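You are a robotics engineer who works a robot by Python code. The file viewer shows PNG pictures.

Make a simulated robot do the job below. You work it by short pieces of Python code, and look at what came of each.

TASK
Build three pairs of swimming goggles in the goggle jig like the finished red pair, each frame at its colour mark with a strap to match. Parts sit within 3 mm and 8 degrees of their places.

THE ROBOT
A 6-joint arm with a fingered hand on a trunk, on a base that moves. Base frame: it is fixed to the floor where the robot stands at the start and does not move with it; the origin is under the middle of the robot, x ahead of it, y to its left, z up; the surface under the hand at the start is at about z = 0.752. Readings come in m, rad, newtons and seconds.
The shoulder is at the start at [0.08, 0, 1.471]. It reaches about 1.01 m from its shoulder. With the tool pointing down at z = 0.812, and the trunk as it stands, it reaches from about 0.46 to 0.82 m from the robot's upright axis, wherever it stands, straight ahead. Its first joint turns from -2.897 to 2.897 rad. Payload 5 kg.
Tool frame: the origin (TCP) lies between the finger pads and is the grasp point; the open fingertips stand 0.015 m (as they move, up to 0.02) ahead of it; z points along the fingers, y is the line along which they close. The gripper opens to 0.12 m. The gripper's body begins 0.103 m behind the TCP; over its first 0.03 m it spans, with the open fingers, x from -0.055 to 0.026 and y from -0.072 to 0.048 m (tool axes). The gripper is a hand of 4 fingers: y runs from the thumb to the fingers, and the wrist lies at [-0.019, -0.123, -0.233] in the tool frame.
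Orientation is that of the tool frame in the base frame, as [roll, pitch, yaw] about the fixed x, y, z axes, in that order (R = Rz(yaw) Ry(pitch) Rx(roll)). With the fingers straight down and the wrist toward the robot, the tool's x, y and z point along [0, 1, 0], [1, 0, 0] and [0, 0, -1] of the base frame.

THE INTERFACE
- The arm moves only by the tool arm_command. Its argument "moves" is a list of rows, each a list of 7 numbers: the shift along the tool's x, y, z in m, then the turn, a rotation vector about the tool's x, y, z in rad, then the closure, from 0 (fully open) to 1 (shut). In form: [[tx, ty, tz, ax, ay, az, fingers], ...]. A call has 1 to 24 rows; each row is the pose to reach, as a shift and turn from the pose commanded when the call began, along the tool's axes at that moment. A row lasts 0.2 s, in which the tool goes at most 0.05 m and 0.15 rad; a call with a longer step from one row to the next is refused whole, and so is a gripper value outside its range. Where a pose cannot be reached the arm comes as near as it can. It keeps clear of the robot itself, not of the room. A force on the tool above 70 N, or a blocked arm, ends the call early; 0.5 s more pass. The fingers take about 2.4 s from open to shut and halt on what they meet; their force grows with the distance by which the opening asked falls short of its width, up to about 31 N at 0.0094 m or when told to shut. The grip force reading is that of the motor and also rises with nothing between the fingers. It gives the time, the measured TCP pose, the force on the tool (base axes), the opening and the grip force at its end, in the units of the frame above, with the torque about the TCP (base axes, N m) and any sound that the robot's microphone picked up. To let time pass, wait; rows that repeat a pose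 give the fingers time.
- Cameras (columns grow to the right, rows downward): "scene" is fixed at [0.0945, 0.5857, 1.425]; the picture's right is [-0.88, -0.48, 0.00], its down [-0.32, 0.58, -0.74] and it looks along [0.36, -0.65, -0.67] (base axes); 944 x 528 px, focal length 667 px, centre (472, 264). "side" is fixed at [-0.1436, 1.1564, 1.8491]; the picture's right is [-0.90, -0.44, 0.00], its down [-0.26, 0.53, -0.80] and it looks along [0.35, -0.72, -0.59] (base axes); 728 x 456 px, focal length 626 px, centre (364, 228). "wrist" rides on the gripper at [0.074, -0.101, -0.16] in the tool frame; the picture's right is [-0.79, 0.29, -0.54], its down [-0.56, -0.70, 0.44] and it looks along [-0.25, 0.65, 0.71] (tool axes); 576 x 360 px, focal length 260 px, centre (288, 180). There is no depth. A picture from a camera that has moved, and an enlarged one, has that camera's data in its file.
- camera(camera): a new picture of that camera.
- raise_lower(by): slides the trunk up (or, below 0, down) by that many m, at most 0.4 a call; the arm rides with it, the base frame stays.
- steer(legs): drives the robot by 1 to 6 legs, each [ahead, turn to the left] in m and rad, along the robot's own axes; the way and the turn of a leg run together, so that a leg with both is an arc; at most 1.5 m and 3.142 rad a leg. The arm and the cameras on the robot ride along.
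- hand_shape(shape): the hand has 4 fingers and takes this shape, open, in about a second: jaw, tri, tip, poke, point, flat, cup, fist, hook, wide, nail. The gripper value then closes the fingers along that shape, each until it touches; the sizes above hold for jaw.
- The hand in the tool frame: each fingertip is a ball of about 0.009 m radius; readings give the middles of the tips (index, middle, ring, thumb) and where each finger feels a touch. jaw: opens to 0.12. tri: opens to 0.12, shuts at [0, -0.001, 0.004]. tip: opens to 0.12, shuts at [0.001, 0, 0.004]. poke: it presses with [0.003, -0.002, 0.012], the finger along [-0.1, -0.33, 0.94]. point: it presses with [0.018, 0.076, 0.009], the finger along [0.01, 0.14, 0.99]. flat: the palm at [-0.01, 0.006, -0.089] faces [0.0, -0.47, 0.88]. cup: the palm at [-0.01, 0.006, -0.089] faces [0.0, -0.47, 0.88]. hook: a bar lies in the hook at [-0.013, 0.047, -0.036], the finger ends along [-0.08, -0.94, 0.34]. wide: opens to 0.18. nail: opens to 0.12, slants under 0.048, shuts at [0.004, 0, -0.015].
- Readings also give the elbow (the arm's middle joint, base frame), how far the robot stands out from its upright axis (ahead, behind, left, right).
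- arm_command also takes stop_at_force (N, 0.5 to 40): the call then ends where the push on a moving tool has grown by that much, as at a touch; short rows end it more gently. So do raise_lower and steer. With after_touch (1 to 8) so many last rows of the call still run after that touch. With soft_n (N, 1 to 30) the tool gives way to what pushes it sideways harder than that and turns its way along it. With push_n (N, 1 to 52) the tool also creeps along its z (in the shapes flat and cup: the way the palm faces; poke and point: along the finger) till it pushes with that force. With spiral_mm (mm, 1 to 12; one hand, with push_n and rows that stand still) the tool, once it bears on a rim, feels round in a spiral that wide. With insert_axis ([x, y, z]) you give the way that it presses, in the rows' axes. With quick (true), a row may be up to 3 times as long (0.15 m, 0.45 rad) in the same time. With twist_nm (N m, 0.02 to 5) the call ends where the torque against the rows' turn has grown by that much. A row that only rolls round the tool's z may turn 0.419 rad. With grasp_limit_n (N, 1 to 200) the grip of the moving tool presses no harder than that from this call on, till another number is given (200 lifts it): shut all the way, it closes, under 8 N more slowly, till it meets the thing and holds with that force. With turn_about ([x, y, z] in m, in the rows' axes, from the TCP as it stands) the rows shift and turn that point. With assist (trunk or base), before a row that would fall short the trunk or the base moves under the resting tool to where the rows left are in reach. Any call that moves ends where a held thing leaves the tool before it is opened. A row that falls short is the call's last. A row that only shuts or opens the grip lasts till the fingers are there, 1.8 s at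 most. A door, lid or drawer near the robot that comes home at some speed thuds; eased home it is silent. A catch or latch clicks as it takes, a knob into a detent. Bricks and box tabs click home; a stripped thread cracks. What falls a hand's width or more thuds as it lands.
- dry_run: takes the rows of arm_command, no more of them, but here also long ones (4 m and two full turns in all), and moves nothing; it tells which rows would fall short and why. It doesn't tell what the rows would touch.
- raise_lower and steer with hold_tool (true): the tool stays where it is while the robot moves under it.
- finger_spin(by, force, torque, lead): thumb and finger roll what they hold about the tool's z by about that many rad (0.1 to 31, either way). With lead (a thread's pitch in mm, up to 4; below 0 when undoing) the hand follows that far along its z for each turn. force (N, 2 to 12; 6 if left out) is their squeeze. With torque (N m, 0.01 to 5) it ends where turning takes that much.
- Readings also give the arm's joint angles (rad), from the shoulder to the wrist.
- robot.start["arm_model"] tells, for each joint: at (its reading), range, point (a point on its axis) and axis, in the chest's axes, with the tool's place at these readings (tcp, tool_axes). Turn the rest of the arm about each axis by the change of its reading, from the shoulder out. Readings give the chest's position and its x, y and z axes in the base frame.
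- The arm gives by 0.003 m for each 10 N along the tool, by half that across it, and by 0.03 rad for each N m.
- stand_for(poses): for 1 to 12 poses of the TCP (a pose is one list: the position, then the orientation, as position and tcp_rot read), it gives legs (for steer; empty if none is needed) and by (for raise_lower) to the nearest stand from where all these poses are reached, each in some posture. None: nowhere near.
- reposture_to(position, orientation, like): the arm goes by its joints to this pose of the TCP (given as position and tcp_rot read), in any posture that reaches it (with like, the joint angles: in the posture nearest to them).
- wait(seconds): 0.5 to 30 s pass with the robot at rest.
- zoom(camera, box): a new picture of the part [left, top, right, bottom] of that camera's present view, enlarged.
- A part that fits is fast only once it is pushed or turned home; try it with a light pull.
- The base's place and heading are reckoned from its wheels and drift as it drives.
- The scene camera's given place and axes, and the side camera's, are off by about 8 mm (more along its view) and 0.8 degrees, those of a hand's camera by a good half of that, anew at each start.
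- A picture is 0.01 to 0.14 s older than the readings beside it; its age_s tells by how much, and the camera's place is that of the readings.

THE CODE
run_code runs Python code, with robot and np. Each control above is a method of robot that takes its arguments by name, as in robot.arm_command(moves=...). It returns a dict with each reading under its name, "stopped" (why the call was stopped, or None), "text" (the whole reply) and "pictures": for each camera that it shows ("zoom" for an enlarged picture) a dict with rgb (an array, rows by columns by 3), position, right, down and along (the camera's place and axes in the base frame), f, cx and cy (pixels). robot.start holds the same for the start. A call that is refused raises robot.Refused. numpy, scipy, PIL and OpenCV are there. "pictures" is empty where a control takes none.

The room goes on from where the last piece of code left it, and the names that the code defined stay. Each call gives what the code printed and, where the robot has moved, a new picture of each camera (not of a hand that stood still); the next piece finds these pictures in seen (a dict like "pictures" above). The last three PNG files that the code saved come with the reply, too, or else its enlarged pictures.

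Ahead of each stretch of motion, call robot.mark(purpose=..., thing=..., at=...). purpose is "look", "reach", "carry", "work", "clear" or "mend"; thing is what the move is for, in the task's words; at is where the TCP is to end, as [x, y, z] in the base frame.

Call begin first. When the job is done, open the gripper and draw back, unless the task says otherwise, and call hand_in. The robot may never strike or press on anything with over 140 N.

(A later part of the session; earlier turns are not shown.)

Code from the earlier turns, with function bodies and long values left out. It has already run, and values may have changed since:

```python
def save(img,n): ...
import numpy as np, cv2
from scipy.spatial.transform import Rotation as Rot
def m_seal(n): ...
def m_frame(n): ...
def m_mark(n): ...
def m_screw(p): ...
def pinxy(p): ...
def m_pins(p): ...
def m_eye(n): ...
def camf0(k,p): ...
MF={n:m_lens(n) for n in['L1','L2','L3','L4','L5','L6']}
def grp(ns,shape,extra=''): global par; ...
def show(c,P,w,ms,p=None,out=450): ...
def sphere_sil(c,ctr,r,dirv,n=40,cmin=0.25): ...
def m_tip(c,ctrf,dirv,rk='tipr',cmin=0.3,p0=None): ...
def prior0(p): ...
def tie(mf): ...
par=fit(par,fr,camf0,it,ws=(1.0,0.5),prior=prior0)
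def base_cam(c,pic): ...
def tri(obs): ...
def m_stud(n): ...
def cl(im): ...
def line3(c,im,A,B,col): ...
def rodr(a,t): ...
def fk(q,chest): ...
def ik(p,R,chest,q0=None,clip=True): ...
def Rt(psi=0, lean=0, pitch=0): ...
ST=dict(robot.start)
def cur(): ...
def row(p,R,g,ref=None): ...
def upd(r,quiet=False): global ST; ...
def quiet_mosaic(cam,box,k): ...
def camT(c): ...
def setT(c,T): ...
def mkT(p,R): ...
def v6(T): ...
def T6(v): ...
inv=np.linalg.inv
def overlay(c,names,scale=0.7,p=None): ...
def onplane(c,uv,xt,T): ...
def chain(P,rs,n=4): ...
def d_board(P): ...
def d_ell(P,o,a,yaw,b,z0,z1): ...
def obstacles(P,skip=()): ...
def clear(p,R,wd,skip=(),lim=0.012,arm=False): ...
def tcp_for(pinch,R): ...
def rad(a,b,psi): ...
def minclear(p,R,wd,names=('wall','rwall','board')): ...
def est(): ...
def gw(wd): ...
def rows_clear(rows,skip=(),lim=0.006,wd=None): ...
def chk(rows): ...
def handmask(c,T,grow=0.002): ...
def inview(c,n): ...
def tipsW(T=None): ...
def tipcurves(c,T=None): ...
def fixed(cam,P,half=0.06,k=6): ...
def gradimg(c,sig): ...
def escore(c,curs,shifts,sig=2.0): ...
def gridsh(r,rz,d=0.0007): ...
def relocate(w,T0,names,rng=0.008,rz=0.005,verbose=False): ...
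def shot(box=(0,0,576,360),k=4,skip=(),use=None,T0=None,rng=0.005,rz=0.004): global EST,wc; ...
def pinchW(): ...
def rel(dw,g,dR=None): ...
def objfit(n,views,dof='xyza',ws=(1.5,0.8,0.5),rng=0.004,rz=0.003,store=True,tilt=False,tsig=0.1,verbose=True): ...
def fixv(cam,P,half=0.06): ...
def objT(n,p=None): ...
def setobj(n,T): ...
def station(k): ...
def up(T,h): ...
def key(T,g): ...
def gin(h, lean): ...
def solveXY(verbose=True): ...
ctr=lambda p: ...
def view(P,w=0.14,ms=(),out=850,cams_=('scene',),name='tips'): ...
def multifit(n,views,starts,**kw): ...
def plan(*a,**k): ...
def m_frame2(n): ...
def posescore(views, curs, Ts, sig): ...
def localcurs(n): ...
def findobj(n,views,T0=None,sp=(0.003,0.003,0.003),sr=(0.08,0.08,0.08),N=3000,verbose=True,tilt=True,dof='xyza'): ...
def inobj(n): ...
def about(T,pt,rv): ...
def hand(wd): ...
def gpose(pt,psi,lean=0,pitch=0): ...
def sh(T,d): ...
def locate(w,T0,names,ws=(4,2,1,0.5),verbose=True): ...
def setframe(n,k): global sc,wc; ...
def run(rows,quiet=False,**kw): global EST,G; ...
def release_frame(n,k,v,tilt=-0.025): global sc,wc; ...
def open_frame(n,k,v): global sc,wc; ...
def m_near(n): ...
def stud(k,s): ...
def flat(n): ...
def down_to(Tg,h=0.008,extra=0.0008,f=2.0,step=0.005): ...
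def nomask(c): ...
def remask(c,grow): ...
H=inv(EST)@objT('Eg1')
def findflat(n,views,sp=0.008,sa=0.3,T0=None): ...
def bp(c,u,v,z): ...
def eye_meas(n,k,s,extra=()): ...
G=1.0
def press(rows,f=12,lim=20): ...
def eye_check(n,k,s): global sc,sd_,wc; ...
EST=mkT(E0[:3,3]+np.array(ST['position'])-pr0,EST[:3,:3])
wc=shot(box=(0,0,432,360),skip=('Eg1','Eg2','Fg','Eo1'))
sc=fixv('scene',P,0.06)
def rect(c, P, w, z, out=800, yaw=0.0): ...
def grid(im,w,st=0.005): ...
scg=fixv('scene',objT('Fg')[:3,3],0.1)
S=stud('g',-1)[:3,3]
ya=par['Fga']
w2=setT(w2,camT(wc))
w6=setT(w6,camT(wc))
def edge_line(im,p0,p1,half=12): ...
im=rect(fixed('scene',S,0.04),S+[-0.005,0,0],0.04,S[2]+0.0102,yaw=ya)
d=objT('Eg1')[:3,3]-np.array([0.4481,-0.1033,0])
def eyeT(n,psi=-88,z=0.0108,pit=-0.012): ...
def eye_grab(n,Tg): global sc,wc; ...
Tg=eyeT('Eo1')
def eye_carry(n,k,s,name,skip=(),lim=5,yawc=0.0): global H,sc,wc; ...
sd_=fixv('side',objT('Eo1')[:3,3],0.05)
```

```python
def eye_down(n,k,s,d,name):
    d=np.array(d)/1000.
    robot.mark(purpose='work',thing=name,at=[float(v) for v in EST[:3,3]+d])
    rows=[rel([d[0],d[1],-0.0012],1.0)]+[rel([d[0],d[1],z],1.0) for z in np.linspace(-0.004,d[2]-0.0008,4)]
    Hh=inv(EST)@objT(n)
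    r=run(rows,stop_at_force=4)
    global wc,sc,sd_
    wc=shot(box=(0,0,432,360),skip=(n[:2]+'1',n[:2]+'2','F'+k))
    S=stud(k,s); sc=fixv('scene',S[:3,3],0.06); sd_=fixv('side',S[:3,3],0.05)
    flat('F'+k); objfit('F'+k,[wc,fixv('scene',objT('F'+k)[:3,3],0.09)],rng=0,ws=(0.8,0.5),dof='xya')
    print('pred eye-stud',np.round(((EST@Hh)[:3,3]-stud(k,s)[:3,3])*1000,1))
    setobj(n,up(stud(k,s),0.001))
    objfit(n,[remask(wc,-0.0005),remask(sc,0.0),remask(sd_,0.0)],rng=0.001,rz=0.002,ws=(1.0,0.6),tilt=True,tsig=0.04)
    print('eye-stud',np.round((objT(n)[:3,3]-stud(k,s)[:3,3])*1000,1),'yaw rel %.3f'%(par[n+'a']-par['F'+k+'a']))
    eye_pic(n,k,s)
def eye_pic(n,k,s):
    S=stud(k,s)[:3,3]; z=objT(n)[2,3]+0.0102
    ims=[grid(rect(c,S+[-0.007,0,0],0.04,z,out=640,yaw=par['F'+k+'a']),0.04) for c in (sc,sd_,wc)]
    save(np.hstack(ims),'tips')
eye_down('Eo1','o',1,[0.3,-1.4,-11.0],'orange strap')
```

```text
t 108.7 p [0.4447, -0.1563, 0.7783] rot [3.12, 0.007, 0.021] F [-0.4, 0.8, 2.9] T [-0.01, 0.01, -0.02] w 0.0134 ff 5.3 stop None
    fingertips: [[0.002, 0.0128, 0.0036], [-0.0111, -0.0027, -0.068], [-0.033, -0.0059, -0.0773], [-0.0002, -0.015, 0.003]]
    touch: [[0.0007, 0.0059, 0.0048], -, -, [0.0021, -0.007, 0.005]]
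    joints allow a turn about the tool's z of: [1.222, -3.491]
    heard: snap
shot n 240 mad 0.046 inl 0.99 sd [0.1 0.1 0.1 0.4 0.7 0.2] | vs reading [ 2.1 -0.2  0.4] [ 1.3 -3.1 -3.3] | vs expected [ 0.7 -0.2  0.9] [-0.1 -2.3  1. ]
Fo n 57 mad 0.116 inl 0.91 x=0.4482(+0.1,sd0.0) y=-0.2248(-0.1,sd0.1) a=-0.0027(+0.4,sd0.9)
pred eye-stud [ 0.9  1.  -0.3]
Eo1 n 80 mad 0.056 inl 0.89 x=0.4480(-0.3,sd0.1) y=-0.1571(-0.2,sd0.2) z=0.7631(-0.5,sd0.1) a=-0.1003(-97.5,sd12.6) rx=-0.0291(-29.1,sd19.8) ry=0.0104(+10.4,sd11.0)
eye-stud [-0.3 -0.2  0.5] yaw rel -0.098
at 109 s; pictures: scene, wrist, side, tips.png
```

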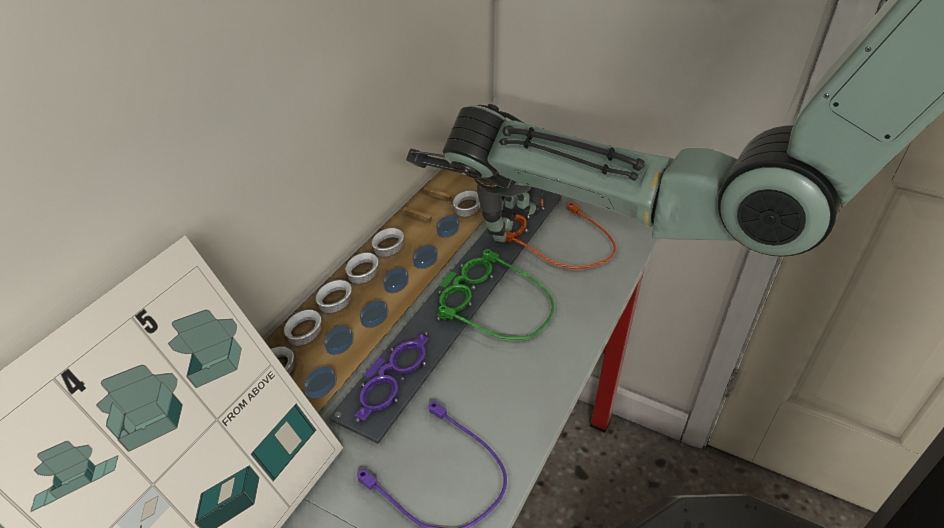

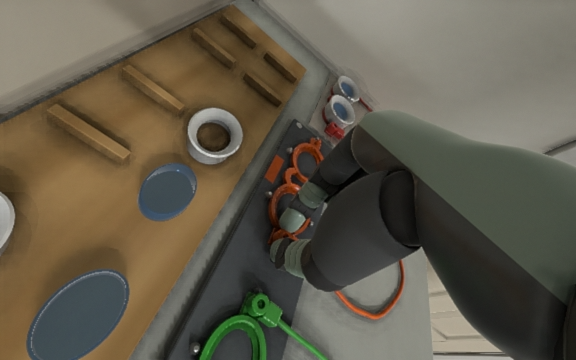

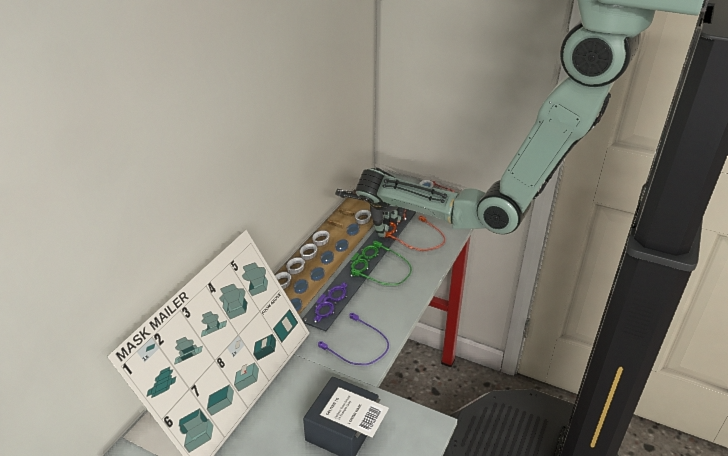

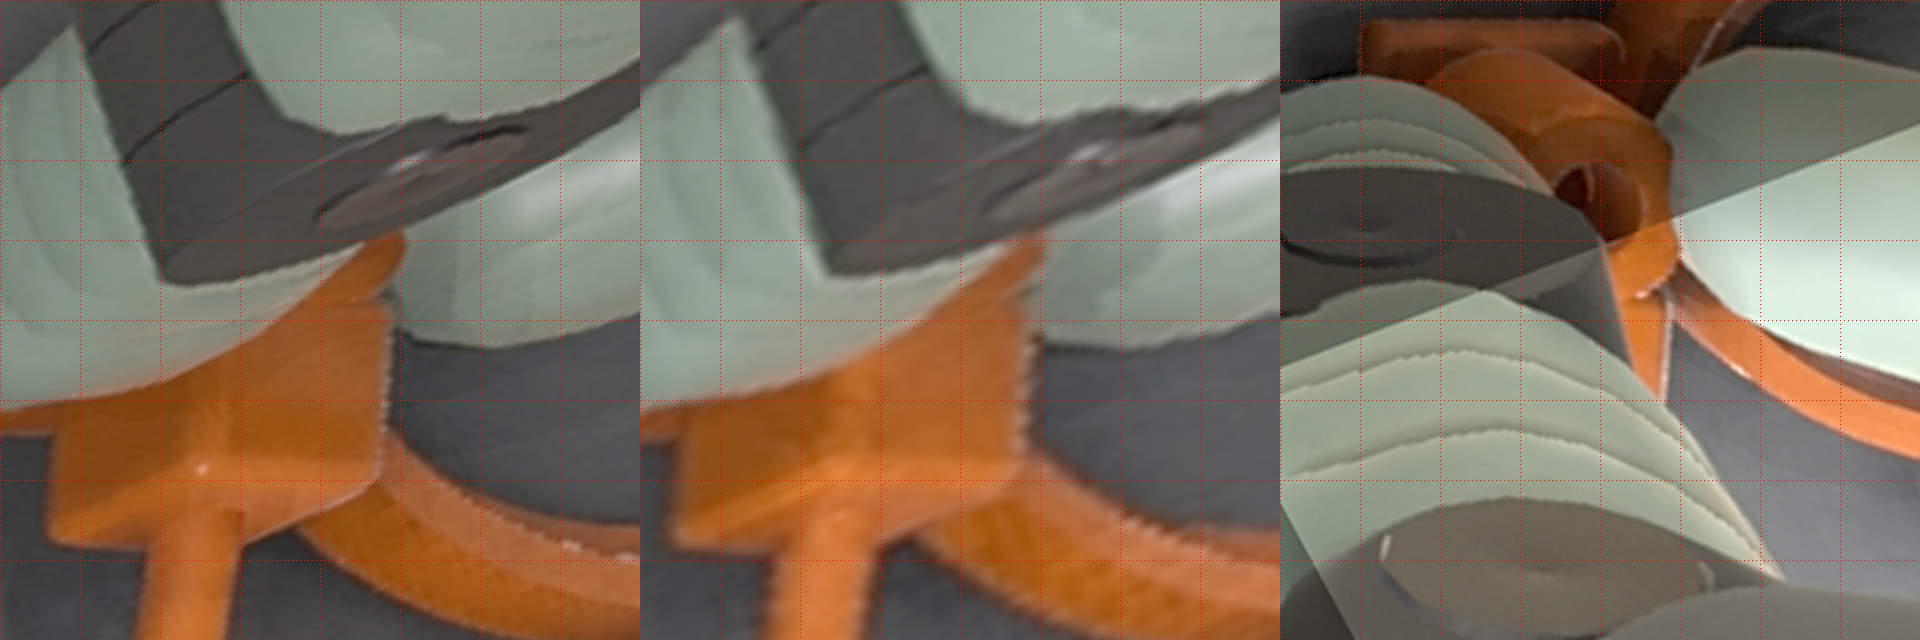

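```python
def pull(n,k,h,name,lim=None):
    global wc
    robot.mark(purpose='work',thing=name,at=[float(v) for v in EST[:3,3]+[0,0,0.002]])
    E0=EST.copy(); pr0=np.array(ST['position'])
    r=run([rel([0,0,h*0.6],1.0),rel([0,0,h],1.0)],**({'grasp_limit_n':lim} if lim else {}))
    EST[:3,3]=E0[:3,3]+np.array(ST['position'])-pr0
    wc=shot(box=(0,0,432,360),skip=(n,'F'+k,'E'+k+'1','E'+k+'2')+tuple(ON.get(k,())))
    scf=fixv('scene',objT('F'+k)[:3,3],0.09)
    pf=objfit('F'+k,[wc,scf],rng=0.001,rz=0.002,ws=(0.8,0.5),tilt=True,store=False)
    pe=objfit(n,[remask(wc,-0.0005),remask(scf,0.0)],rng=0.001,rz=0.003,ws=(0.8,0.5),tilt=True,tsig=0.04,store=False)
    Tr=inv(objT('F'+k,pf))@objT(n,pe); print('part in frame',np.round(v6(Tr)*[1000,1000,1000,1,1,1],2))
    ims=[show(c,objT(n)[:3,3],0.07,[MF[n],MF['F'+k]],out=700)[:699] for c in (scf,wc)]
    save(np.hstack(ims),'pull')
ON={'o':[],'g':[],'p':[]}
pull('Eo1','o',0.0042,'orange strap')
P=objT('Eo2')[:3,3]; flat('Eo2')
vs=[fixv('scene',P,0.06),fixv('side',P,0.06)]
findflat('Eo2',vs,sp=0.008,sa=0.35,T0=objT('Eo2')@T6(np.array([0.004,-0.003,0,0,0,-0.5])))
save(np.hstack([show(c,P,0.09,[MF['Eo2']],out=600)[:599] for c in vs]),'e2')
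```

```text
t 109.3 p [0.4446, -0.157, 0.7799] rot [3.122, 0.007, 0.021] F [-0.5, 0.0, -0.3] T [0.01, -0.01, 0.01] w 0.0132 ff 5.3 stop None
    fingertips: [[0.002, 0.0128, 0.0036], [-0.0111, -0.0027, -0.068], [-0.033, -0.0059, -0.0773], [-0.0002, -0.015, 0.003]]
    touch: [[0.0014, 0.0063, 0.0059], -, -, [0.0012, -0.0067, 0.0062]]
    joints allow a turn about the tool's z of: [1.396, -3.491]
shot n 257 mad 0.048 inl 0.98 sd [0.1 0.1 0.1 0.4 0.7 0.2] | vs reading [2.5 0.7 1.3] [ 0.1 -2.1 -3.5] | vs expected [0.4 0.9 0.9] [ 0.8  1.1 -0.2]
Fo n 59 mad 0.069 inl 0.92 x=0.4483(+0.1,sd0.0) y=-0.2255(-0.6,sd0.1) z=0.7596(-0.1,sd0.1) a=-0.0059(-3.1,sd0.8) rx=0.0002(+0.2,sd1.5) ry=-0.0052(-5.2,sd5.7)
Eo1 n 45 mad 0.040 inl 0.91 x=0.4484(+0.4,sd0.1) y=-0.1570(+0.1,sd0.2) z=0.7636(+0.5,sd0.1) a=-0.0915(+8.8,sd15.0) rx=-0.0184(+10.7,sd22.8) ry=-0.0354(-45.8,sd11.9)
part in frame [-2.600e-01  6.851e+01  4.020e+00 -2.000e-02 -3.000e-02 -9.000e-02]
Eo2 n 128 mad 0.066 inl 0.92 pos [ 0.3869 -0.2918  0.7508] yaw -0.407 tilt -0.000 -0.000 | moved [-0.1 -2.6 -0. ] sd [0.  0.  4.7]
at 109 s; pictures: scene, wrist, side, pull.png, e2.png
```

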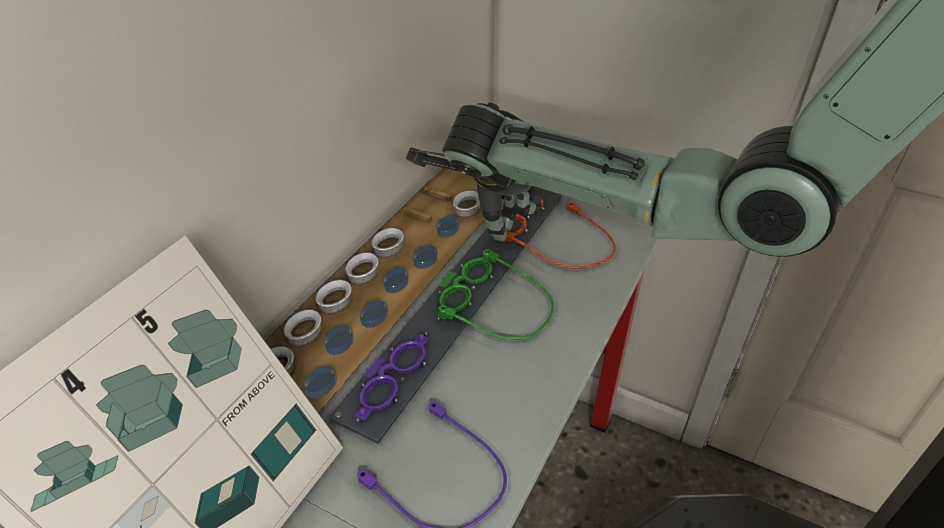

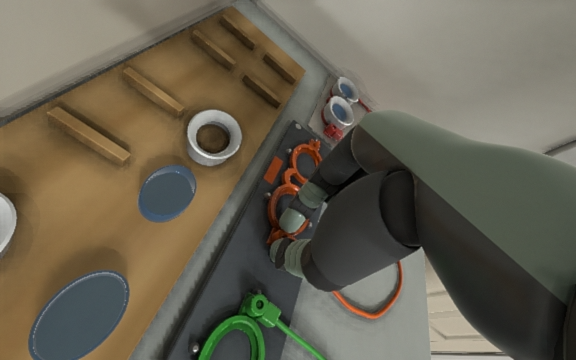

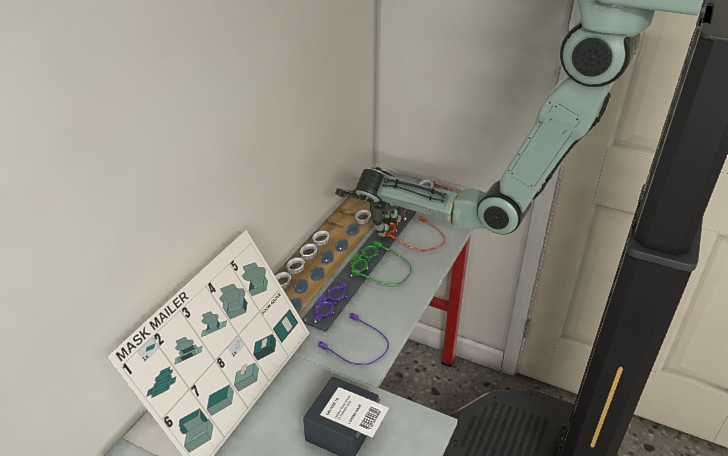

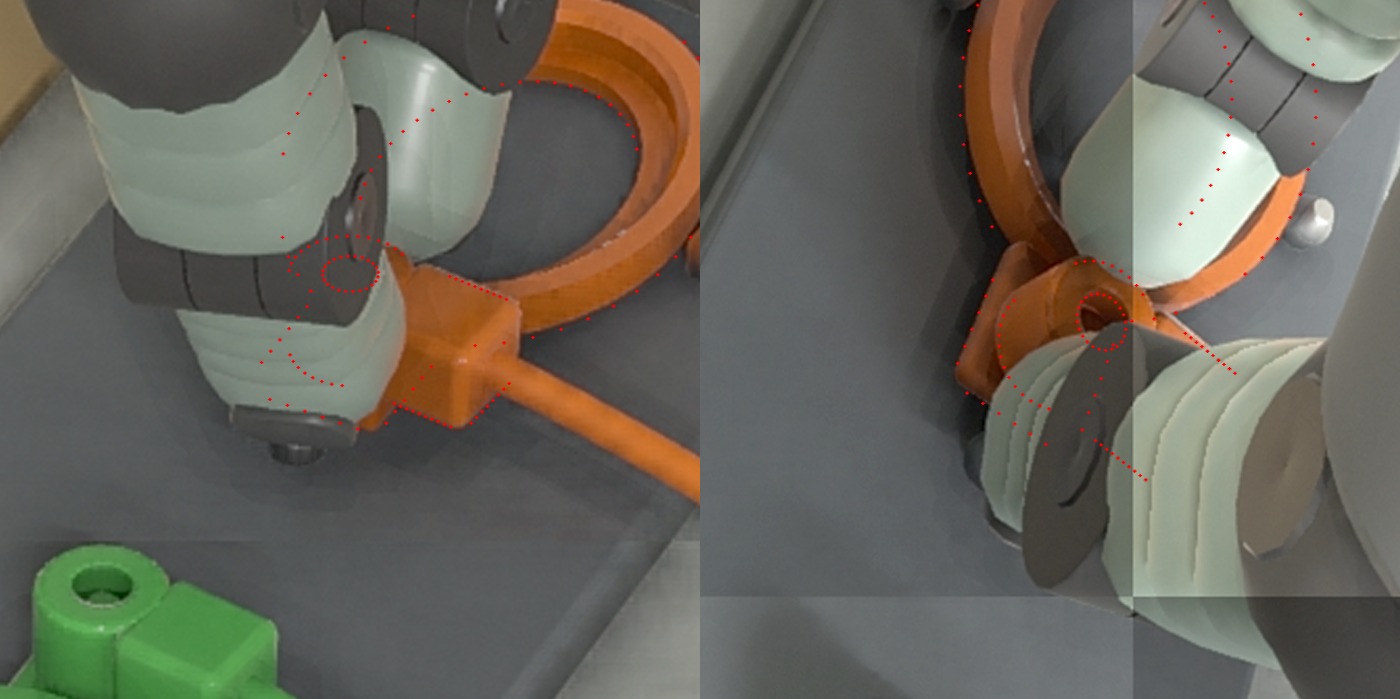

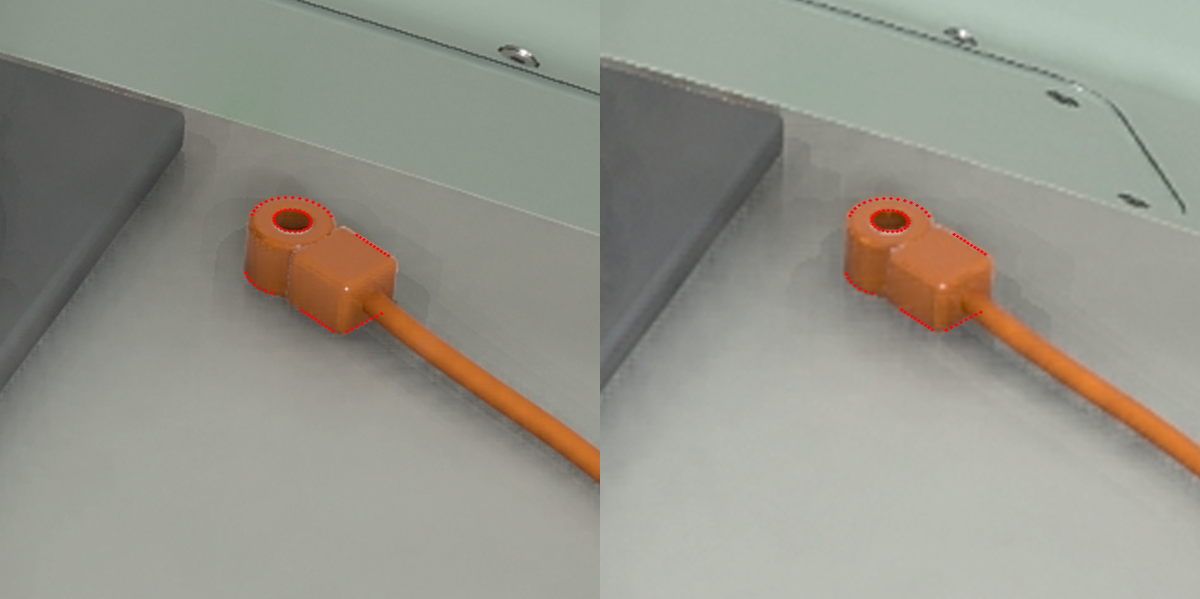

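```python
pull('Eo1','o',0.0022,'orange strap')
```

```text
t 109.8 p [0.4435, -0.1566, 0.7816] rot [3.122, 0.007, 0.021] F [0.4, -0.2, 0.1] T [-0.02, -0.02, -0.02] w 0.0132 ff 5.1 stop None
    fingertips: [[0.002, 0.0128, 0.0036], [-0.0111, -0.0027, -0.068], [-0.033, -0.0059, -0.0773], [-0.0002, -0.015, 0.003]]
    touch: [[0.0009, 0.0066, 0.0068], -, -, [0.0015, -0.0064, 0.0065]]
    joints allow a turn about the tool's z of: [1.396, -3.491]
shot n 251 mad 0.048 inl 0.99 sd [0.2 0.1 0.1 0.4 0.7 0.2] | vs reading [ 2.7 -0.2  1.6] [ 0.  -2.2 -3.9] | vs expected [ 0.2 -0.9  0.3] [-0.1 -0.1 -0.4]
Fo n 56 mad 0.055 inl 0.93 x=0.4481(-0.1,sd0.0) y=-0.2252(-0.3,sd0.1) z=0.7611(+1.5,sd0.1) a=-0.0011(+1.6,sd0.8) rx=0.0103(+10.3,sd1.7) ry=-0.0010(-1.0,sd6.4)
Eo1 n 49 mad 0.046 inl 0.94 x=0.4483(+0.3,sd0.1) y=-0.1573(-0.2,sd0.2) z=0.7657(+2.5,sd0.1) a=-0.0676(+32.6,sd16.1) rx=0.0094(+38.5,sd20.3) ry=-0.0621(-72.5,sd15.3)
part in frame [ 1.800e-01  6.789e+01  3.880e+00  0.000e+00 -6.000e-02 -7.000e-02]
at 110 s; pictures: scene, wrist, side, pull.png
```

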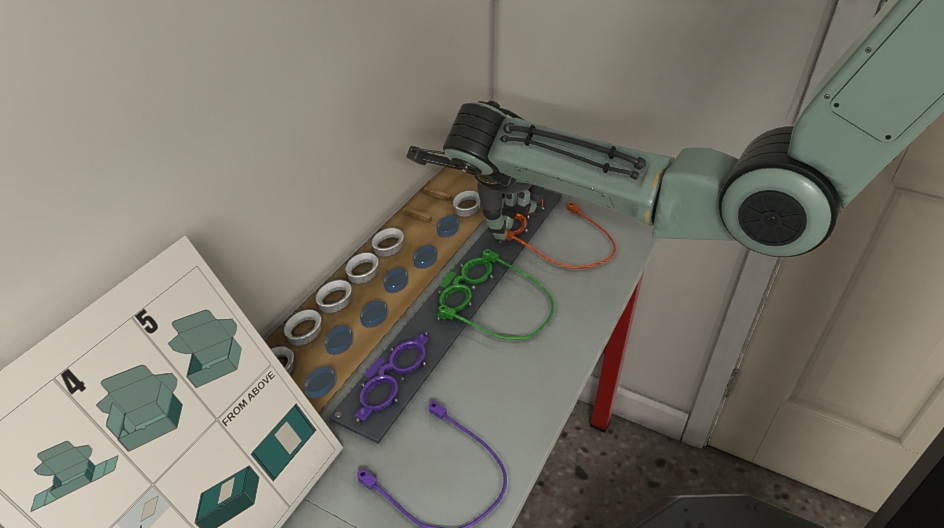

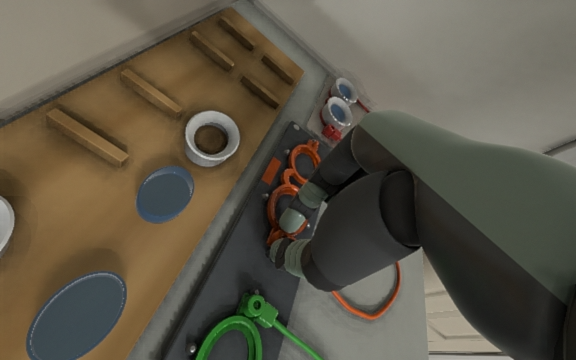

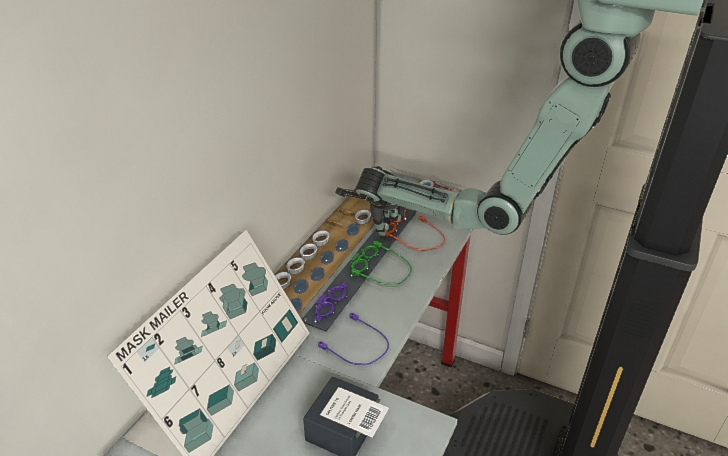

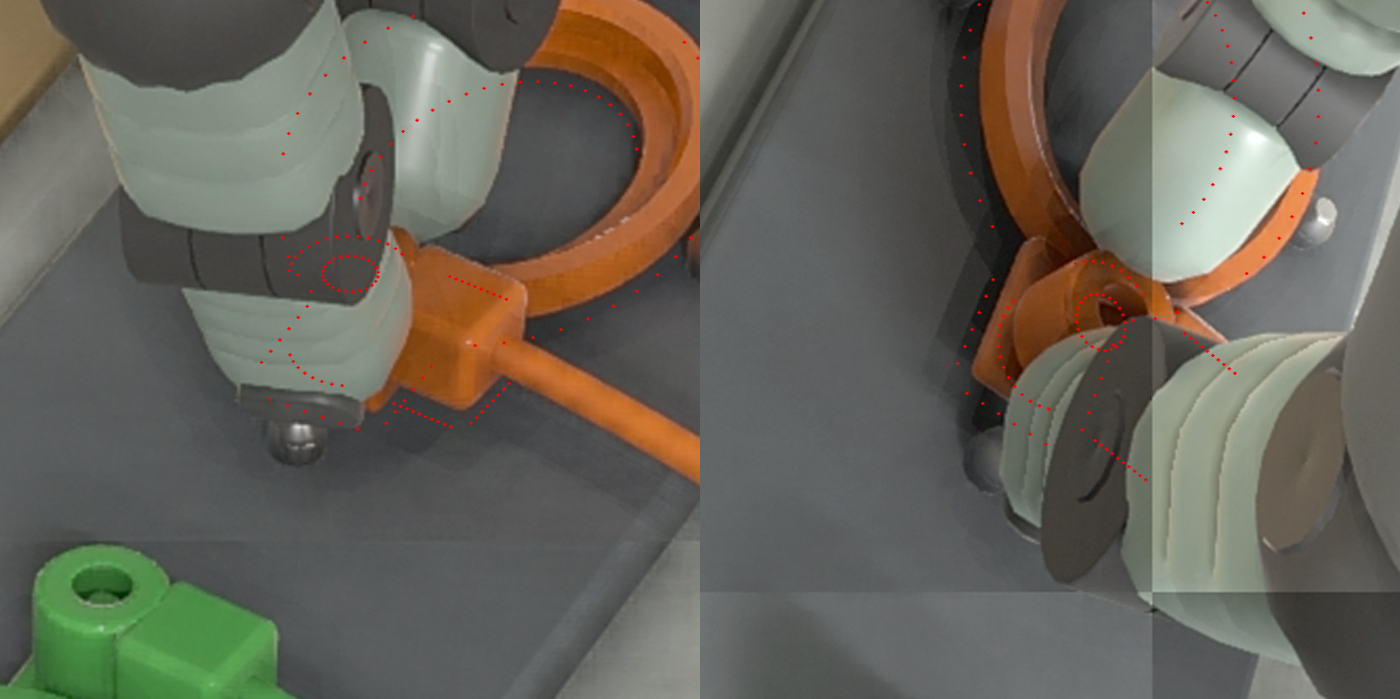

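```python
def eye_next(n,name,prev,psi=-88,drop=0.002,hv=0.018,k=None,skip=(),mids=None):
    global wc,sc,sd_,Tg
    P=objT(n)[:3,3]
    Tg=eyeT(n,psi); print(v6(Tg), clear(Tg[:3,3],Tg[:3,:3],0.02,skip=(n,)))
    g=gw(0.02)
    if not chk([row(*key(up(Tg,hv),g),est()),row(*key(up(Tg,-0.002),g),est())]): return
    robot.mark(purpose='clear',thing=prev,at=[float(v) for v in EST[:3,3]+[0,0,0.02]])
    r=run([rel([0,0,-drop],1.0),rel([0,0,-drop],g)],grasp_limit_n=6)
    Th=up(Tg,hv); u=Th[:3,3]-EST[:3,3]; u[2]=0; u/=np.linalg.norm(u)
    keys=[key(sh(EST,[0,0,0.018]),g),key(sh(EST,u*0.02+[0,0,0.027]),g)]+[key(T,g) for T in (mids or [])]+[key(sh(Th,-u*0.025+[0,0,0.014]),g),key(Th,g)]
    rows=plan(keys,step=0.038,rnd=0.008)
    ok=chk(rows); print(len(rows),ok); rows_clear(rows,skip=())
    if not ok: return
    robot.mark(purpose='reach',thing=name,at=[float(v) for v in Tg[:3,3]])
    r=run(rows)
    wc=shot(box=(0,0,432,360),skip=(n,)+tuple(skip))
    sc=fixv('scene',P,0.06); sd_=fixv('side',P,0.06)
    findflat(n,[wc,sc,sd_],sp=0.001,sa=0.05)
    view(P,0.07,[MF[n]]+tipcurves(wc),cams_=(sc,))
    Tg=eyeT(n,psi); print(np.round((Tg[:3,3]-EST[:3,3])*1000,1), Rot.from_matrix(Tg[:3,:3]@EST[:3,:3].T).as_rotvec())
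setobj('Eo1',stud('o',1)); par['Eo1a']=-0.08
eye_next('Eo2','orange strap','orange strap',skip=('Fo','Eo1'))
```

```text
[ 0.38602442 -0.29142031  0.76559952  3.07591691 -0.57824425 -0.00346951] surf/nail:-0.4
t 111.5 p [0.4436, -0.1566, 0.7809] rot [3.122, 0.007, 0.021] F [0.0, -0.5, -0.8] T [0.01, -0.01, 0.01] w 0.0223 ff 0.1 stop None
    fingertips: [[0.0019, 0.0188, 0.004], [-0.0113, -0.0031, -0.0589], [-0.0332, -0.0078, -0.0672], [0.0007, -0.0182, 0.0024]]
    joints allow a turn about the tool's z of: [1.396, -3.491]
7 True
t 113.4 p [0.3853, -0.2906, 0.782] rot [3.134, 0.003, -0.371] F [-0.5, 0.0, 0.2] T [0.01, 0.01, 0.0] w 0.0224 ff 0.1 stop None
    fingertips: [[0.0019, 0.0188, 0.004], [-0.0107, -0.004, -0.0551], [-0.0333, -0.0085, -0.0651], [0.0007, -0.0182, 0.0024]]
    joints allow a turn about the tool's z of: [1.222, -3.491]
shot n 54 mad 0.057 inl 1.00 sd [0.4 0.4 0.2 2.1 2.4 0.8] | vs reading [ 2.5 -0.4  1.3] [ 0.3 -0.2 -1.3] | vs expected [ 1.8  0.4 -0.3] [ 5.4  1.  -0.7]
Eo2 n 137 mad 0.079 inl 0.92 pos [ 0.3869 -0.2917  0.7508] yaw -0.401 tilt -0.000 -0.000 | moved [-0.1  0.1  0. ] sd [0. 0. 5.]
[ -1.8  -0.3 -17.7] [-0.00544451 -0.00100611  0.00644149]
at 113 s; pictures: scene, wrist, side, tips.png
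```

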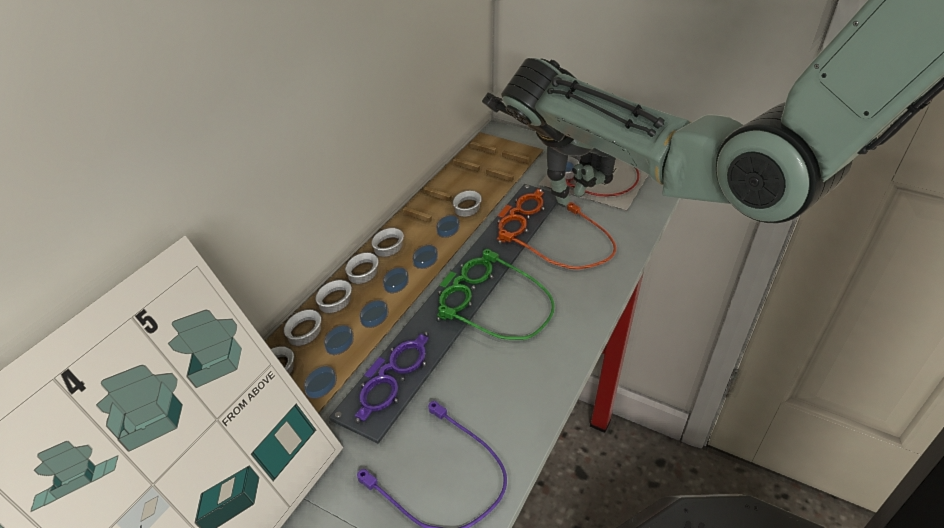

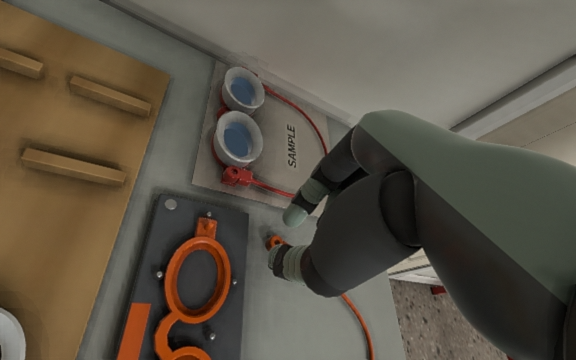

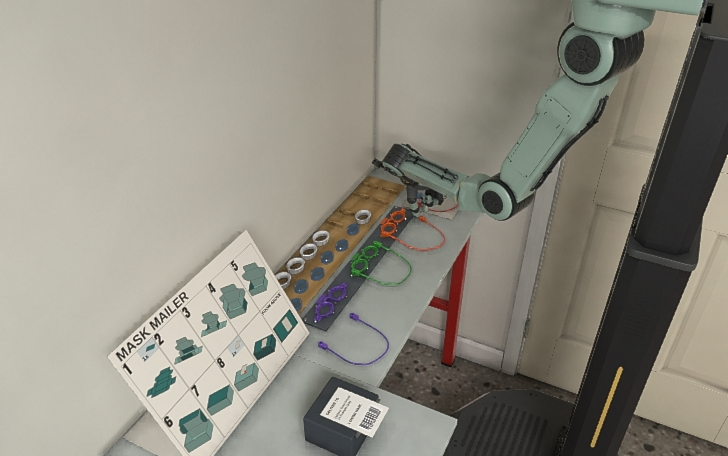

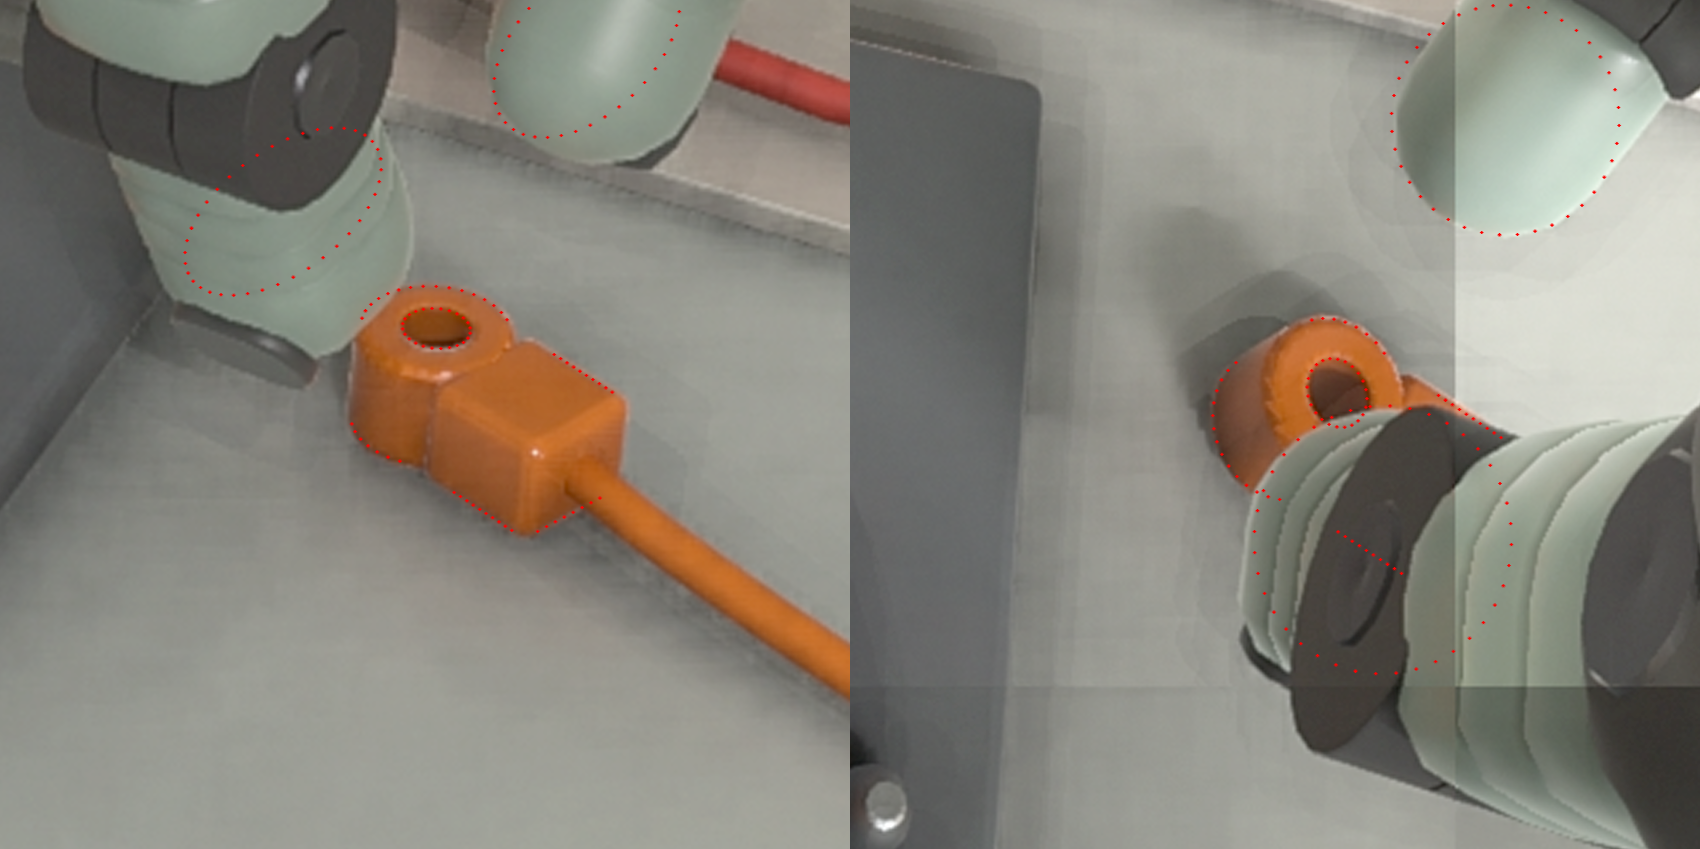

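```python
scf=fixv('scene',objT('Fo')[:3,3],0.09)
flat('Fo'); objfit('Fo',[wc,scf],rng=0.001,rz=0.001,ws=(0.8,0.5))
objfit('Eo1',[scf,fixv('side',objT('Eo1')[:3,3],0.05)],rng=0.001,rz=0.001,ws=(0.8,0.5),dof='xyza'); print(objT('Eo1')[:3,3]-stud('o',1)[:3,3])
S=stud('o',1)[:3,3]
ws_=setT(robot.zoom(camera='wrist',box=[180,50,340,210])['pictures']['zoom'],camT(wc))
im1=grid(rect(fixed('scene',S,0.04),S+[-0.005,0,0],0.04,S[2]+0.0102,yaw=par['Foa']),0.04)
im2=rect(ws_,np.array([0.433,-0.40,0]),0.16,0.768)
save(np.hstack([im1,im2]),'e1')
Tg=eyeT('Eo2',pit=0.004)
r=eye_grab('Eo2',Tg)
```

```text
Fo n 113 mad 0.093 inl 0.93 x=0.4481(-0.0,sd0.0) y=-0.2247(+0.1,sd0.1) z=0.7597(+0.1,sd0.1) a=-0.0017(+1.1,sd0.7)
Eo1 n 91 mad 0.093 inl 0.88 x=0.4483(-0.1,sd0.4) y=-0.1568(-0.0,sd1.0) z=0.7630(+0.3,sd0.8) a=-0.1345(-54.5,sd5.9)
[ 4.35033169e-05 -1.11926848e-04  2.64584720e-04]
t 115.2 p [0.3829, -0.2922, 0.7653] rot [3.137, -0.004, -0.36] F [-0.9, 0.2, 0.0] T [0.02, -0.03, 0.03] w 0.0201 ff 5.7 stop stopped in row 6: the force on the tool changed by as much as was asked; the commanded pose now lies on the row's line, as far along as the tool got
    fingertips: [[0.0021, 0.0137, 0.004], [-0.0109, -0.0037, -0.0598], [-0.0335, -0.0085, -0.0687], [0.0003, -0.0153, 0.0015]]
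    touch: [[0.0006, 0.0068, 0.0048], -, -, [0.0026, -0.0065, 0.0047]]
    joints allow a turn about the tool's z of: [1.047, -3.316]
    stopped in row 6: the force on the tool changed by as much as was asked; the commanded pose now lies on the row's line, as far along as the tool got
t 116.5 p [0.3825, -0.2918, 0.765] rot [3.141, 0.0, -0.362] F [-0.3, -0.4, 2.9] T [-0.08, 0.0, 0.0] w 0.0173 ff 6.2 stop None
    mean force: [-0.54, -0.31, 2.56]
    fingertips: [[0.0021, 0.0137, 0.004], [-0.0117, -0.003, -0.0696], [-0.0329, -0.005, -0.0772], [0.0002, -0.0148, 0.002]]
    touch: [[0.0043, 0.0124, 0.0105], -, -, [0.0014, -0.0059, 0.0046]]
    joints allow a turn about the tool's z of: [1.047, -3.316]
shot n 80 mad 0.059 inl 0.96 sd [0.4 0.4 0.2 2.  2.3 0.8] | vs reading [2.6 0.  1.2] [ 1.4  0.5 -2.3] | vs expected [ 0.1  0.4 -0.1] [ 1.4  0.5 -2.3]
Eo2 n 52 mad 0.050 inl 0.98 pos [ 0.3859 -0.2933  0.7504] yaw -0.468 tilt 0.024 -0.004 | moved [-1.  -1.5 -0.4] sd [0.  0.1 6.1]
 tips in Eo2 [[2.1, -12.1, 12.1], [-2.8, 16.1, 13.4]] touch [  4.2 -10.8   5.6] touch [-0.6  7.3 11. ]
at 116 s; pictures: scene, wrist, side, e1.png, tips.png
```

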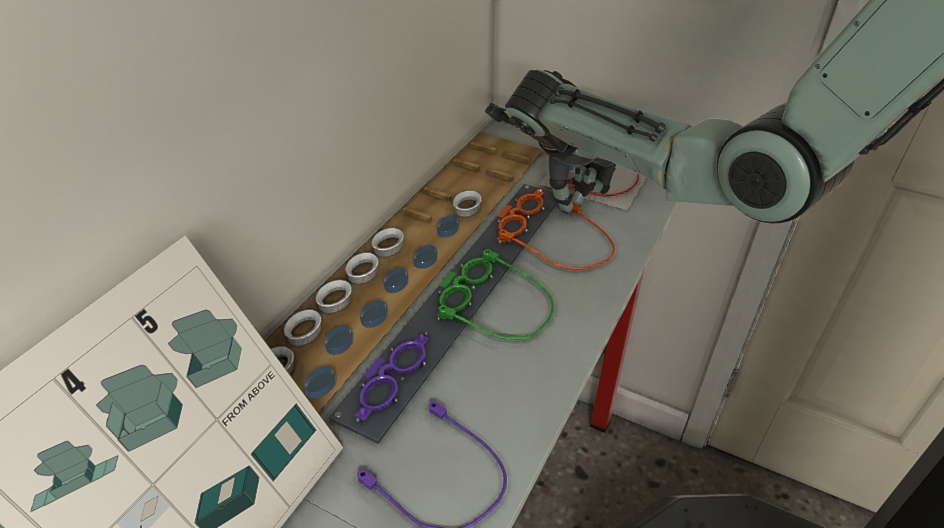

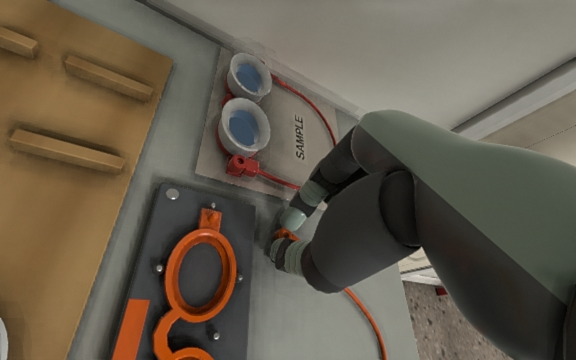

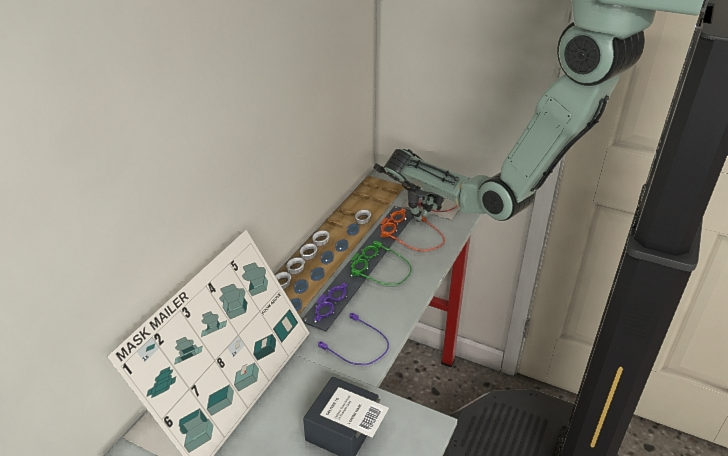

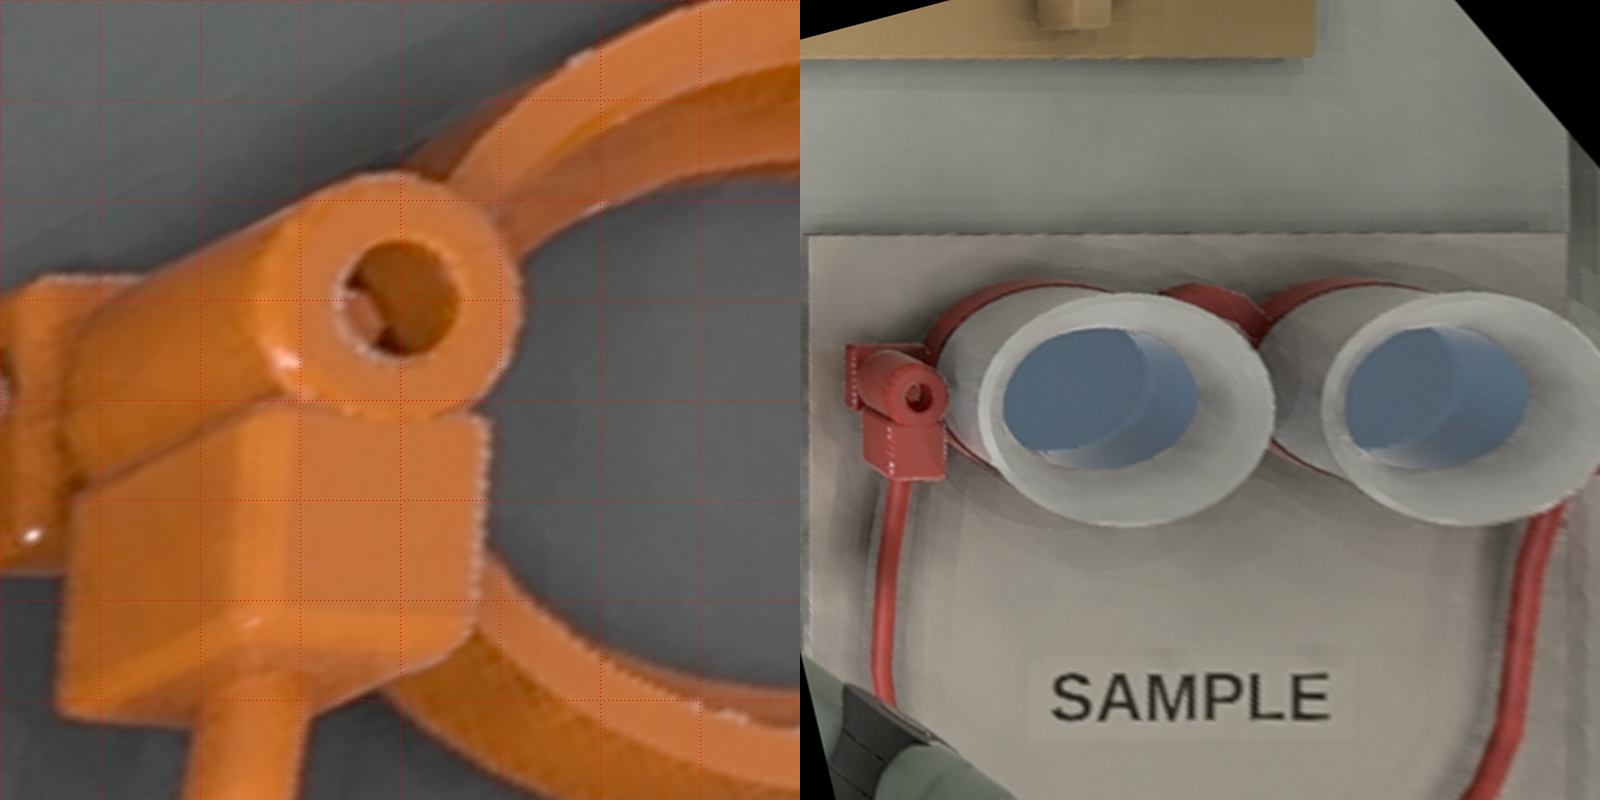

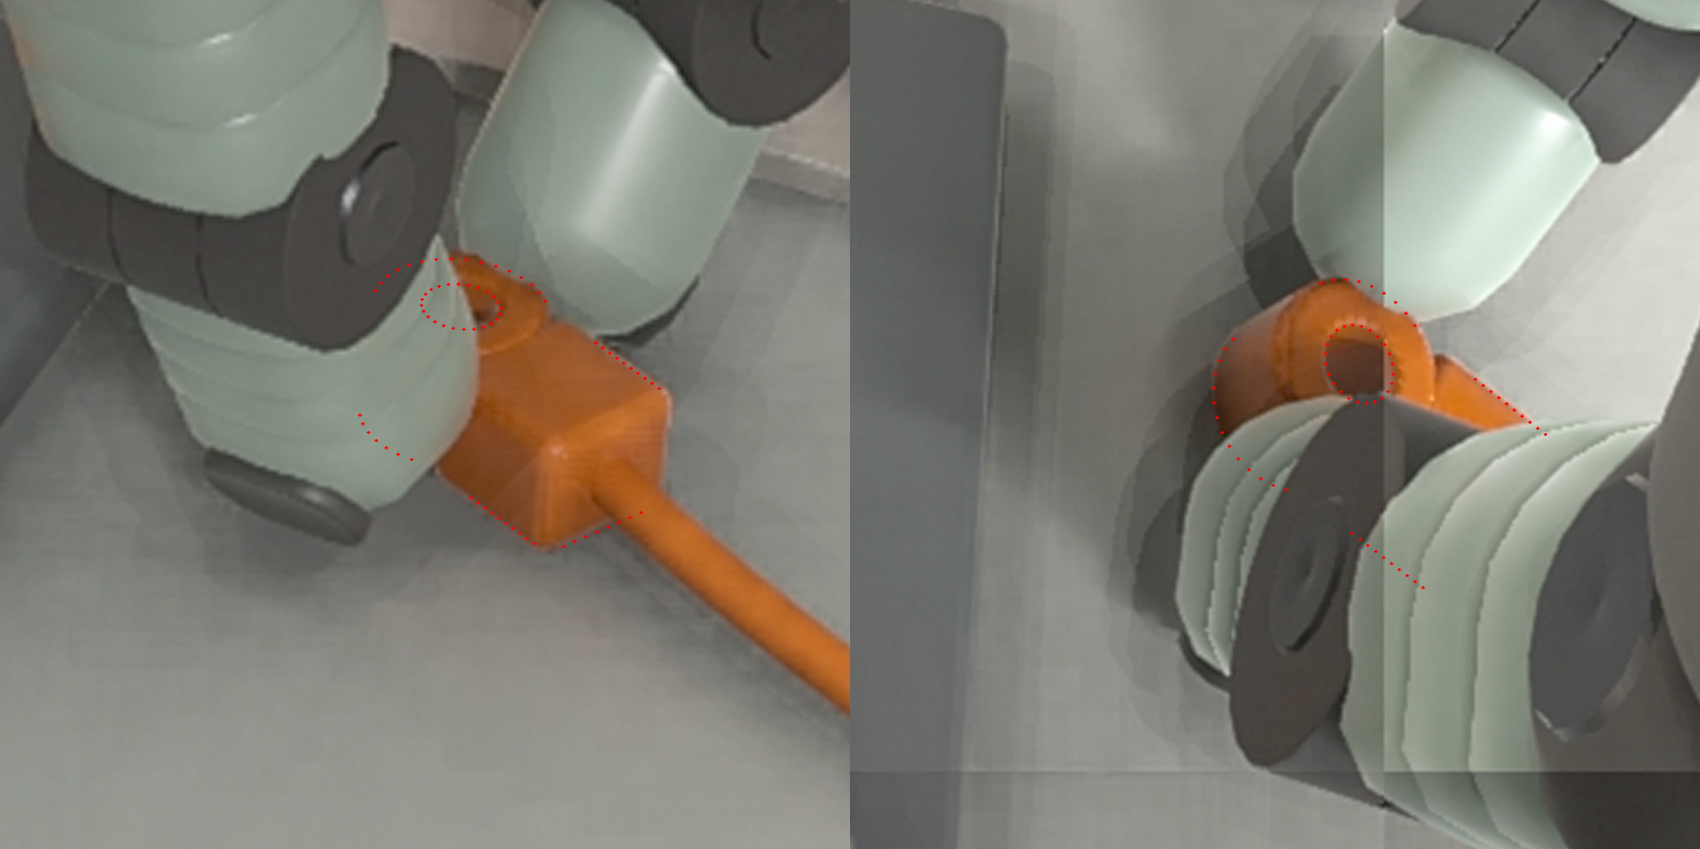

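```python
setobj('Eo1',stud('o',1)); par['Eo1a']=-0.072
def eye_carry2(n,k,s,name,**kw):
    global sd_
    r=eye_carry(n,k,s,name,**kw)
    sd_=fixv('side',objT(n)[:3,3],0.05)
    eye_meas(n,k,s,extra=[remask(sd_,0.0005)])
    S=objT(n)[:3,3]; z=S[2]+0.0102
    ims=[grid(rect(c,stud(k,s)[:3,3]+[-0.007,0,0],0.04,z,out=640,yaw=par['F'+k+'a']),0.04) for c in (sc,sd_,wc)]
    save(np.hstack(ims),'rect')
_shot=shot
def shot(box=(0,0,576,360),k=4,skip=(),**kw):
    if EST[1,3]<-0.25: skip=tuple(s for s in skip if s!='Fo')
    return _shot(box,k,skip,**kw)
eye_carry2('Eo2','o',-1,'orange strap',yawc=0.05)
```

```text
8 True
t 118.5 p [0.4278, -0.2906, 0.7932] rot [-3.139, 0.008, 0.102] F [0.2, 1.4, -0.2] T [0.01, 0.02, -0.04] w 0.0000 ff 2.9 stop stopped in row 8: the held thing left the tool; the commanded pose is now the measured one
    fingertips: [[0.0019, 0.0086, 0.0059], [-0.0123, -0.0036, -0.0559], [-0.0325, -0.0101, -0.0659], [0.0, -0.0087, 0.0044]]
    joints allow a turn about the tool's z of: [1.222, -2.793]
    stopped in row 8: the held thing left the tool; the commanded pose is now the measured one
shot n 132 mad 0.052 inl 0.98 sd [0.3 0.3 0.1 1.3 1.5 0.5] | vs reading [ 3.1 -0.8  1.5] [-0.2 -4.  -0.3] | vs expected [ 0.5 -0.8  0.3] [-0.2 -4.  -0.3]
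Fo n 114 mad 0.086 inl 0.92 x=0.4481(-0.0,sd0.0) y=-0.2248(-0.1,sd0.1) z=0.7597(+0.0,sd0.1) a=-0.0032(-1.5,sd0.6)
pred [ 0.4322 -0.2924  0.7793] yaw -0.002 tilt 0.001 0.003
Eo2 n 16 mad 0.093 inl 0.81 x=0.4313(-0.9,sd0.6) y=-0.2899(+2.5,sd1.7) z=0.7788(-0.5,sd1.5) a=0.0270(+28.9,sd70.1) rx=-0.0105(-11.8,sd31.0) ry=0.0117(+8.5,sd36.3)
eye-stud [-16.6   2.9  16. ]
at 118 s; pictures: scene, wrist, side, tips.png, rect.png
```

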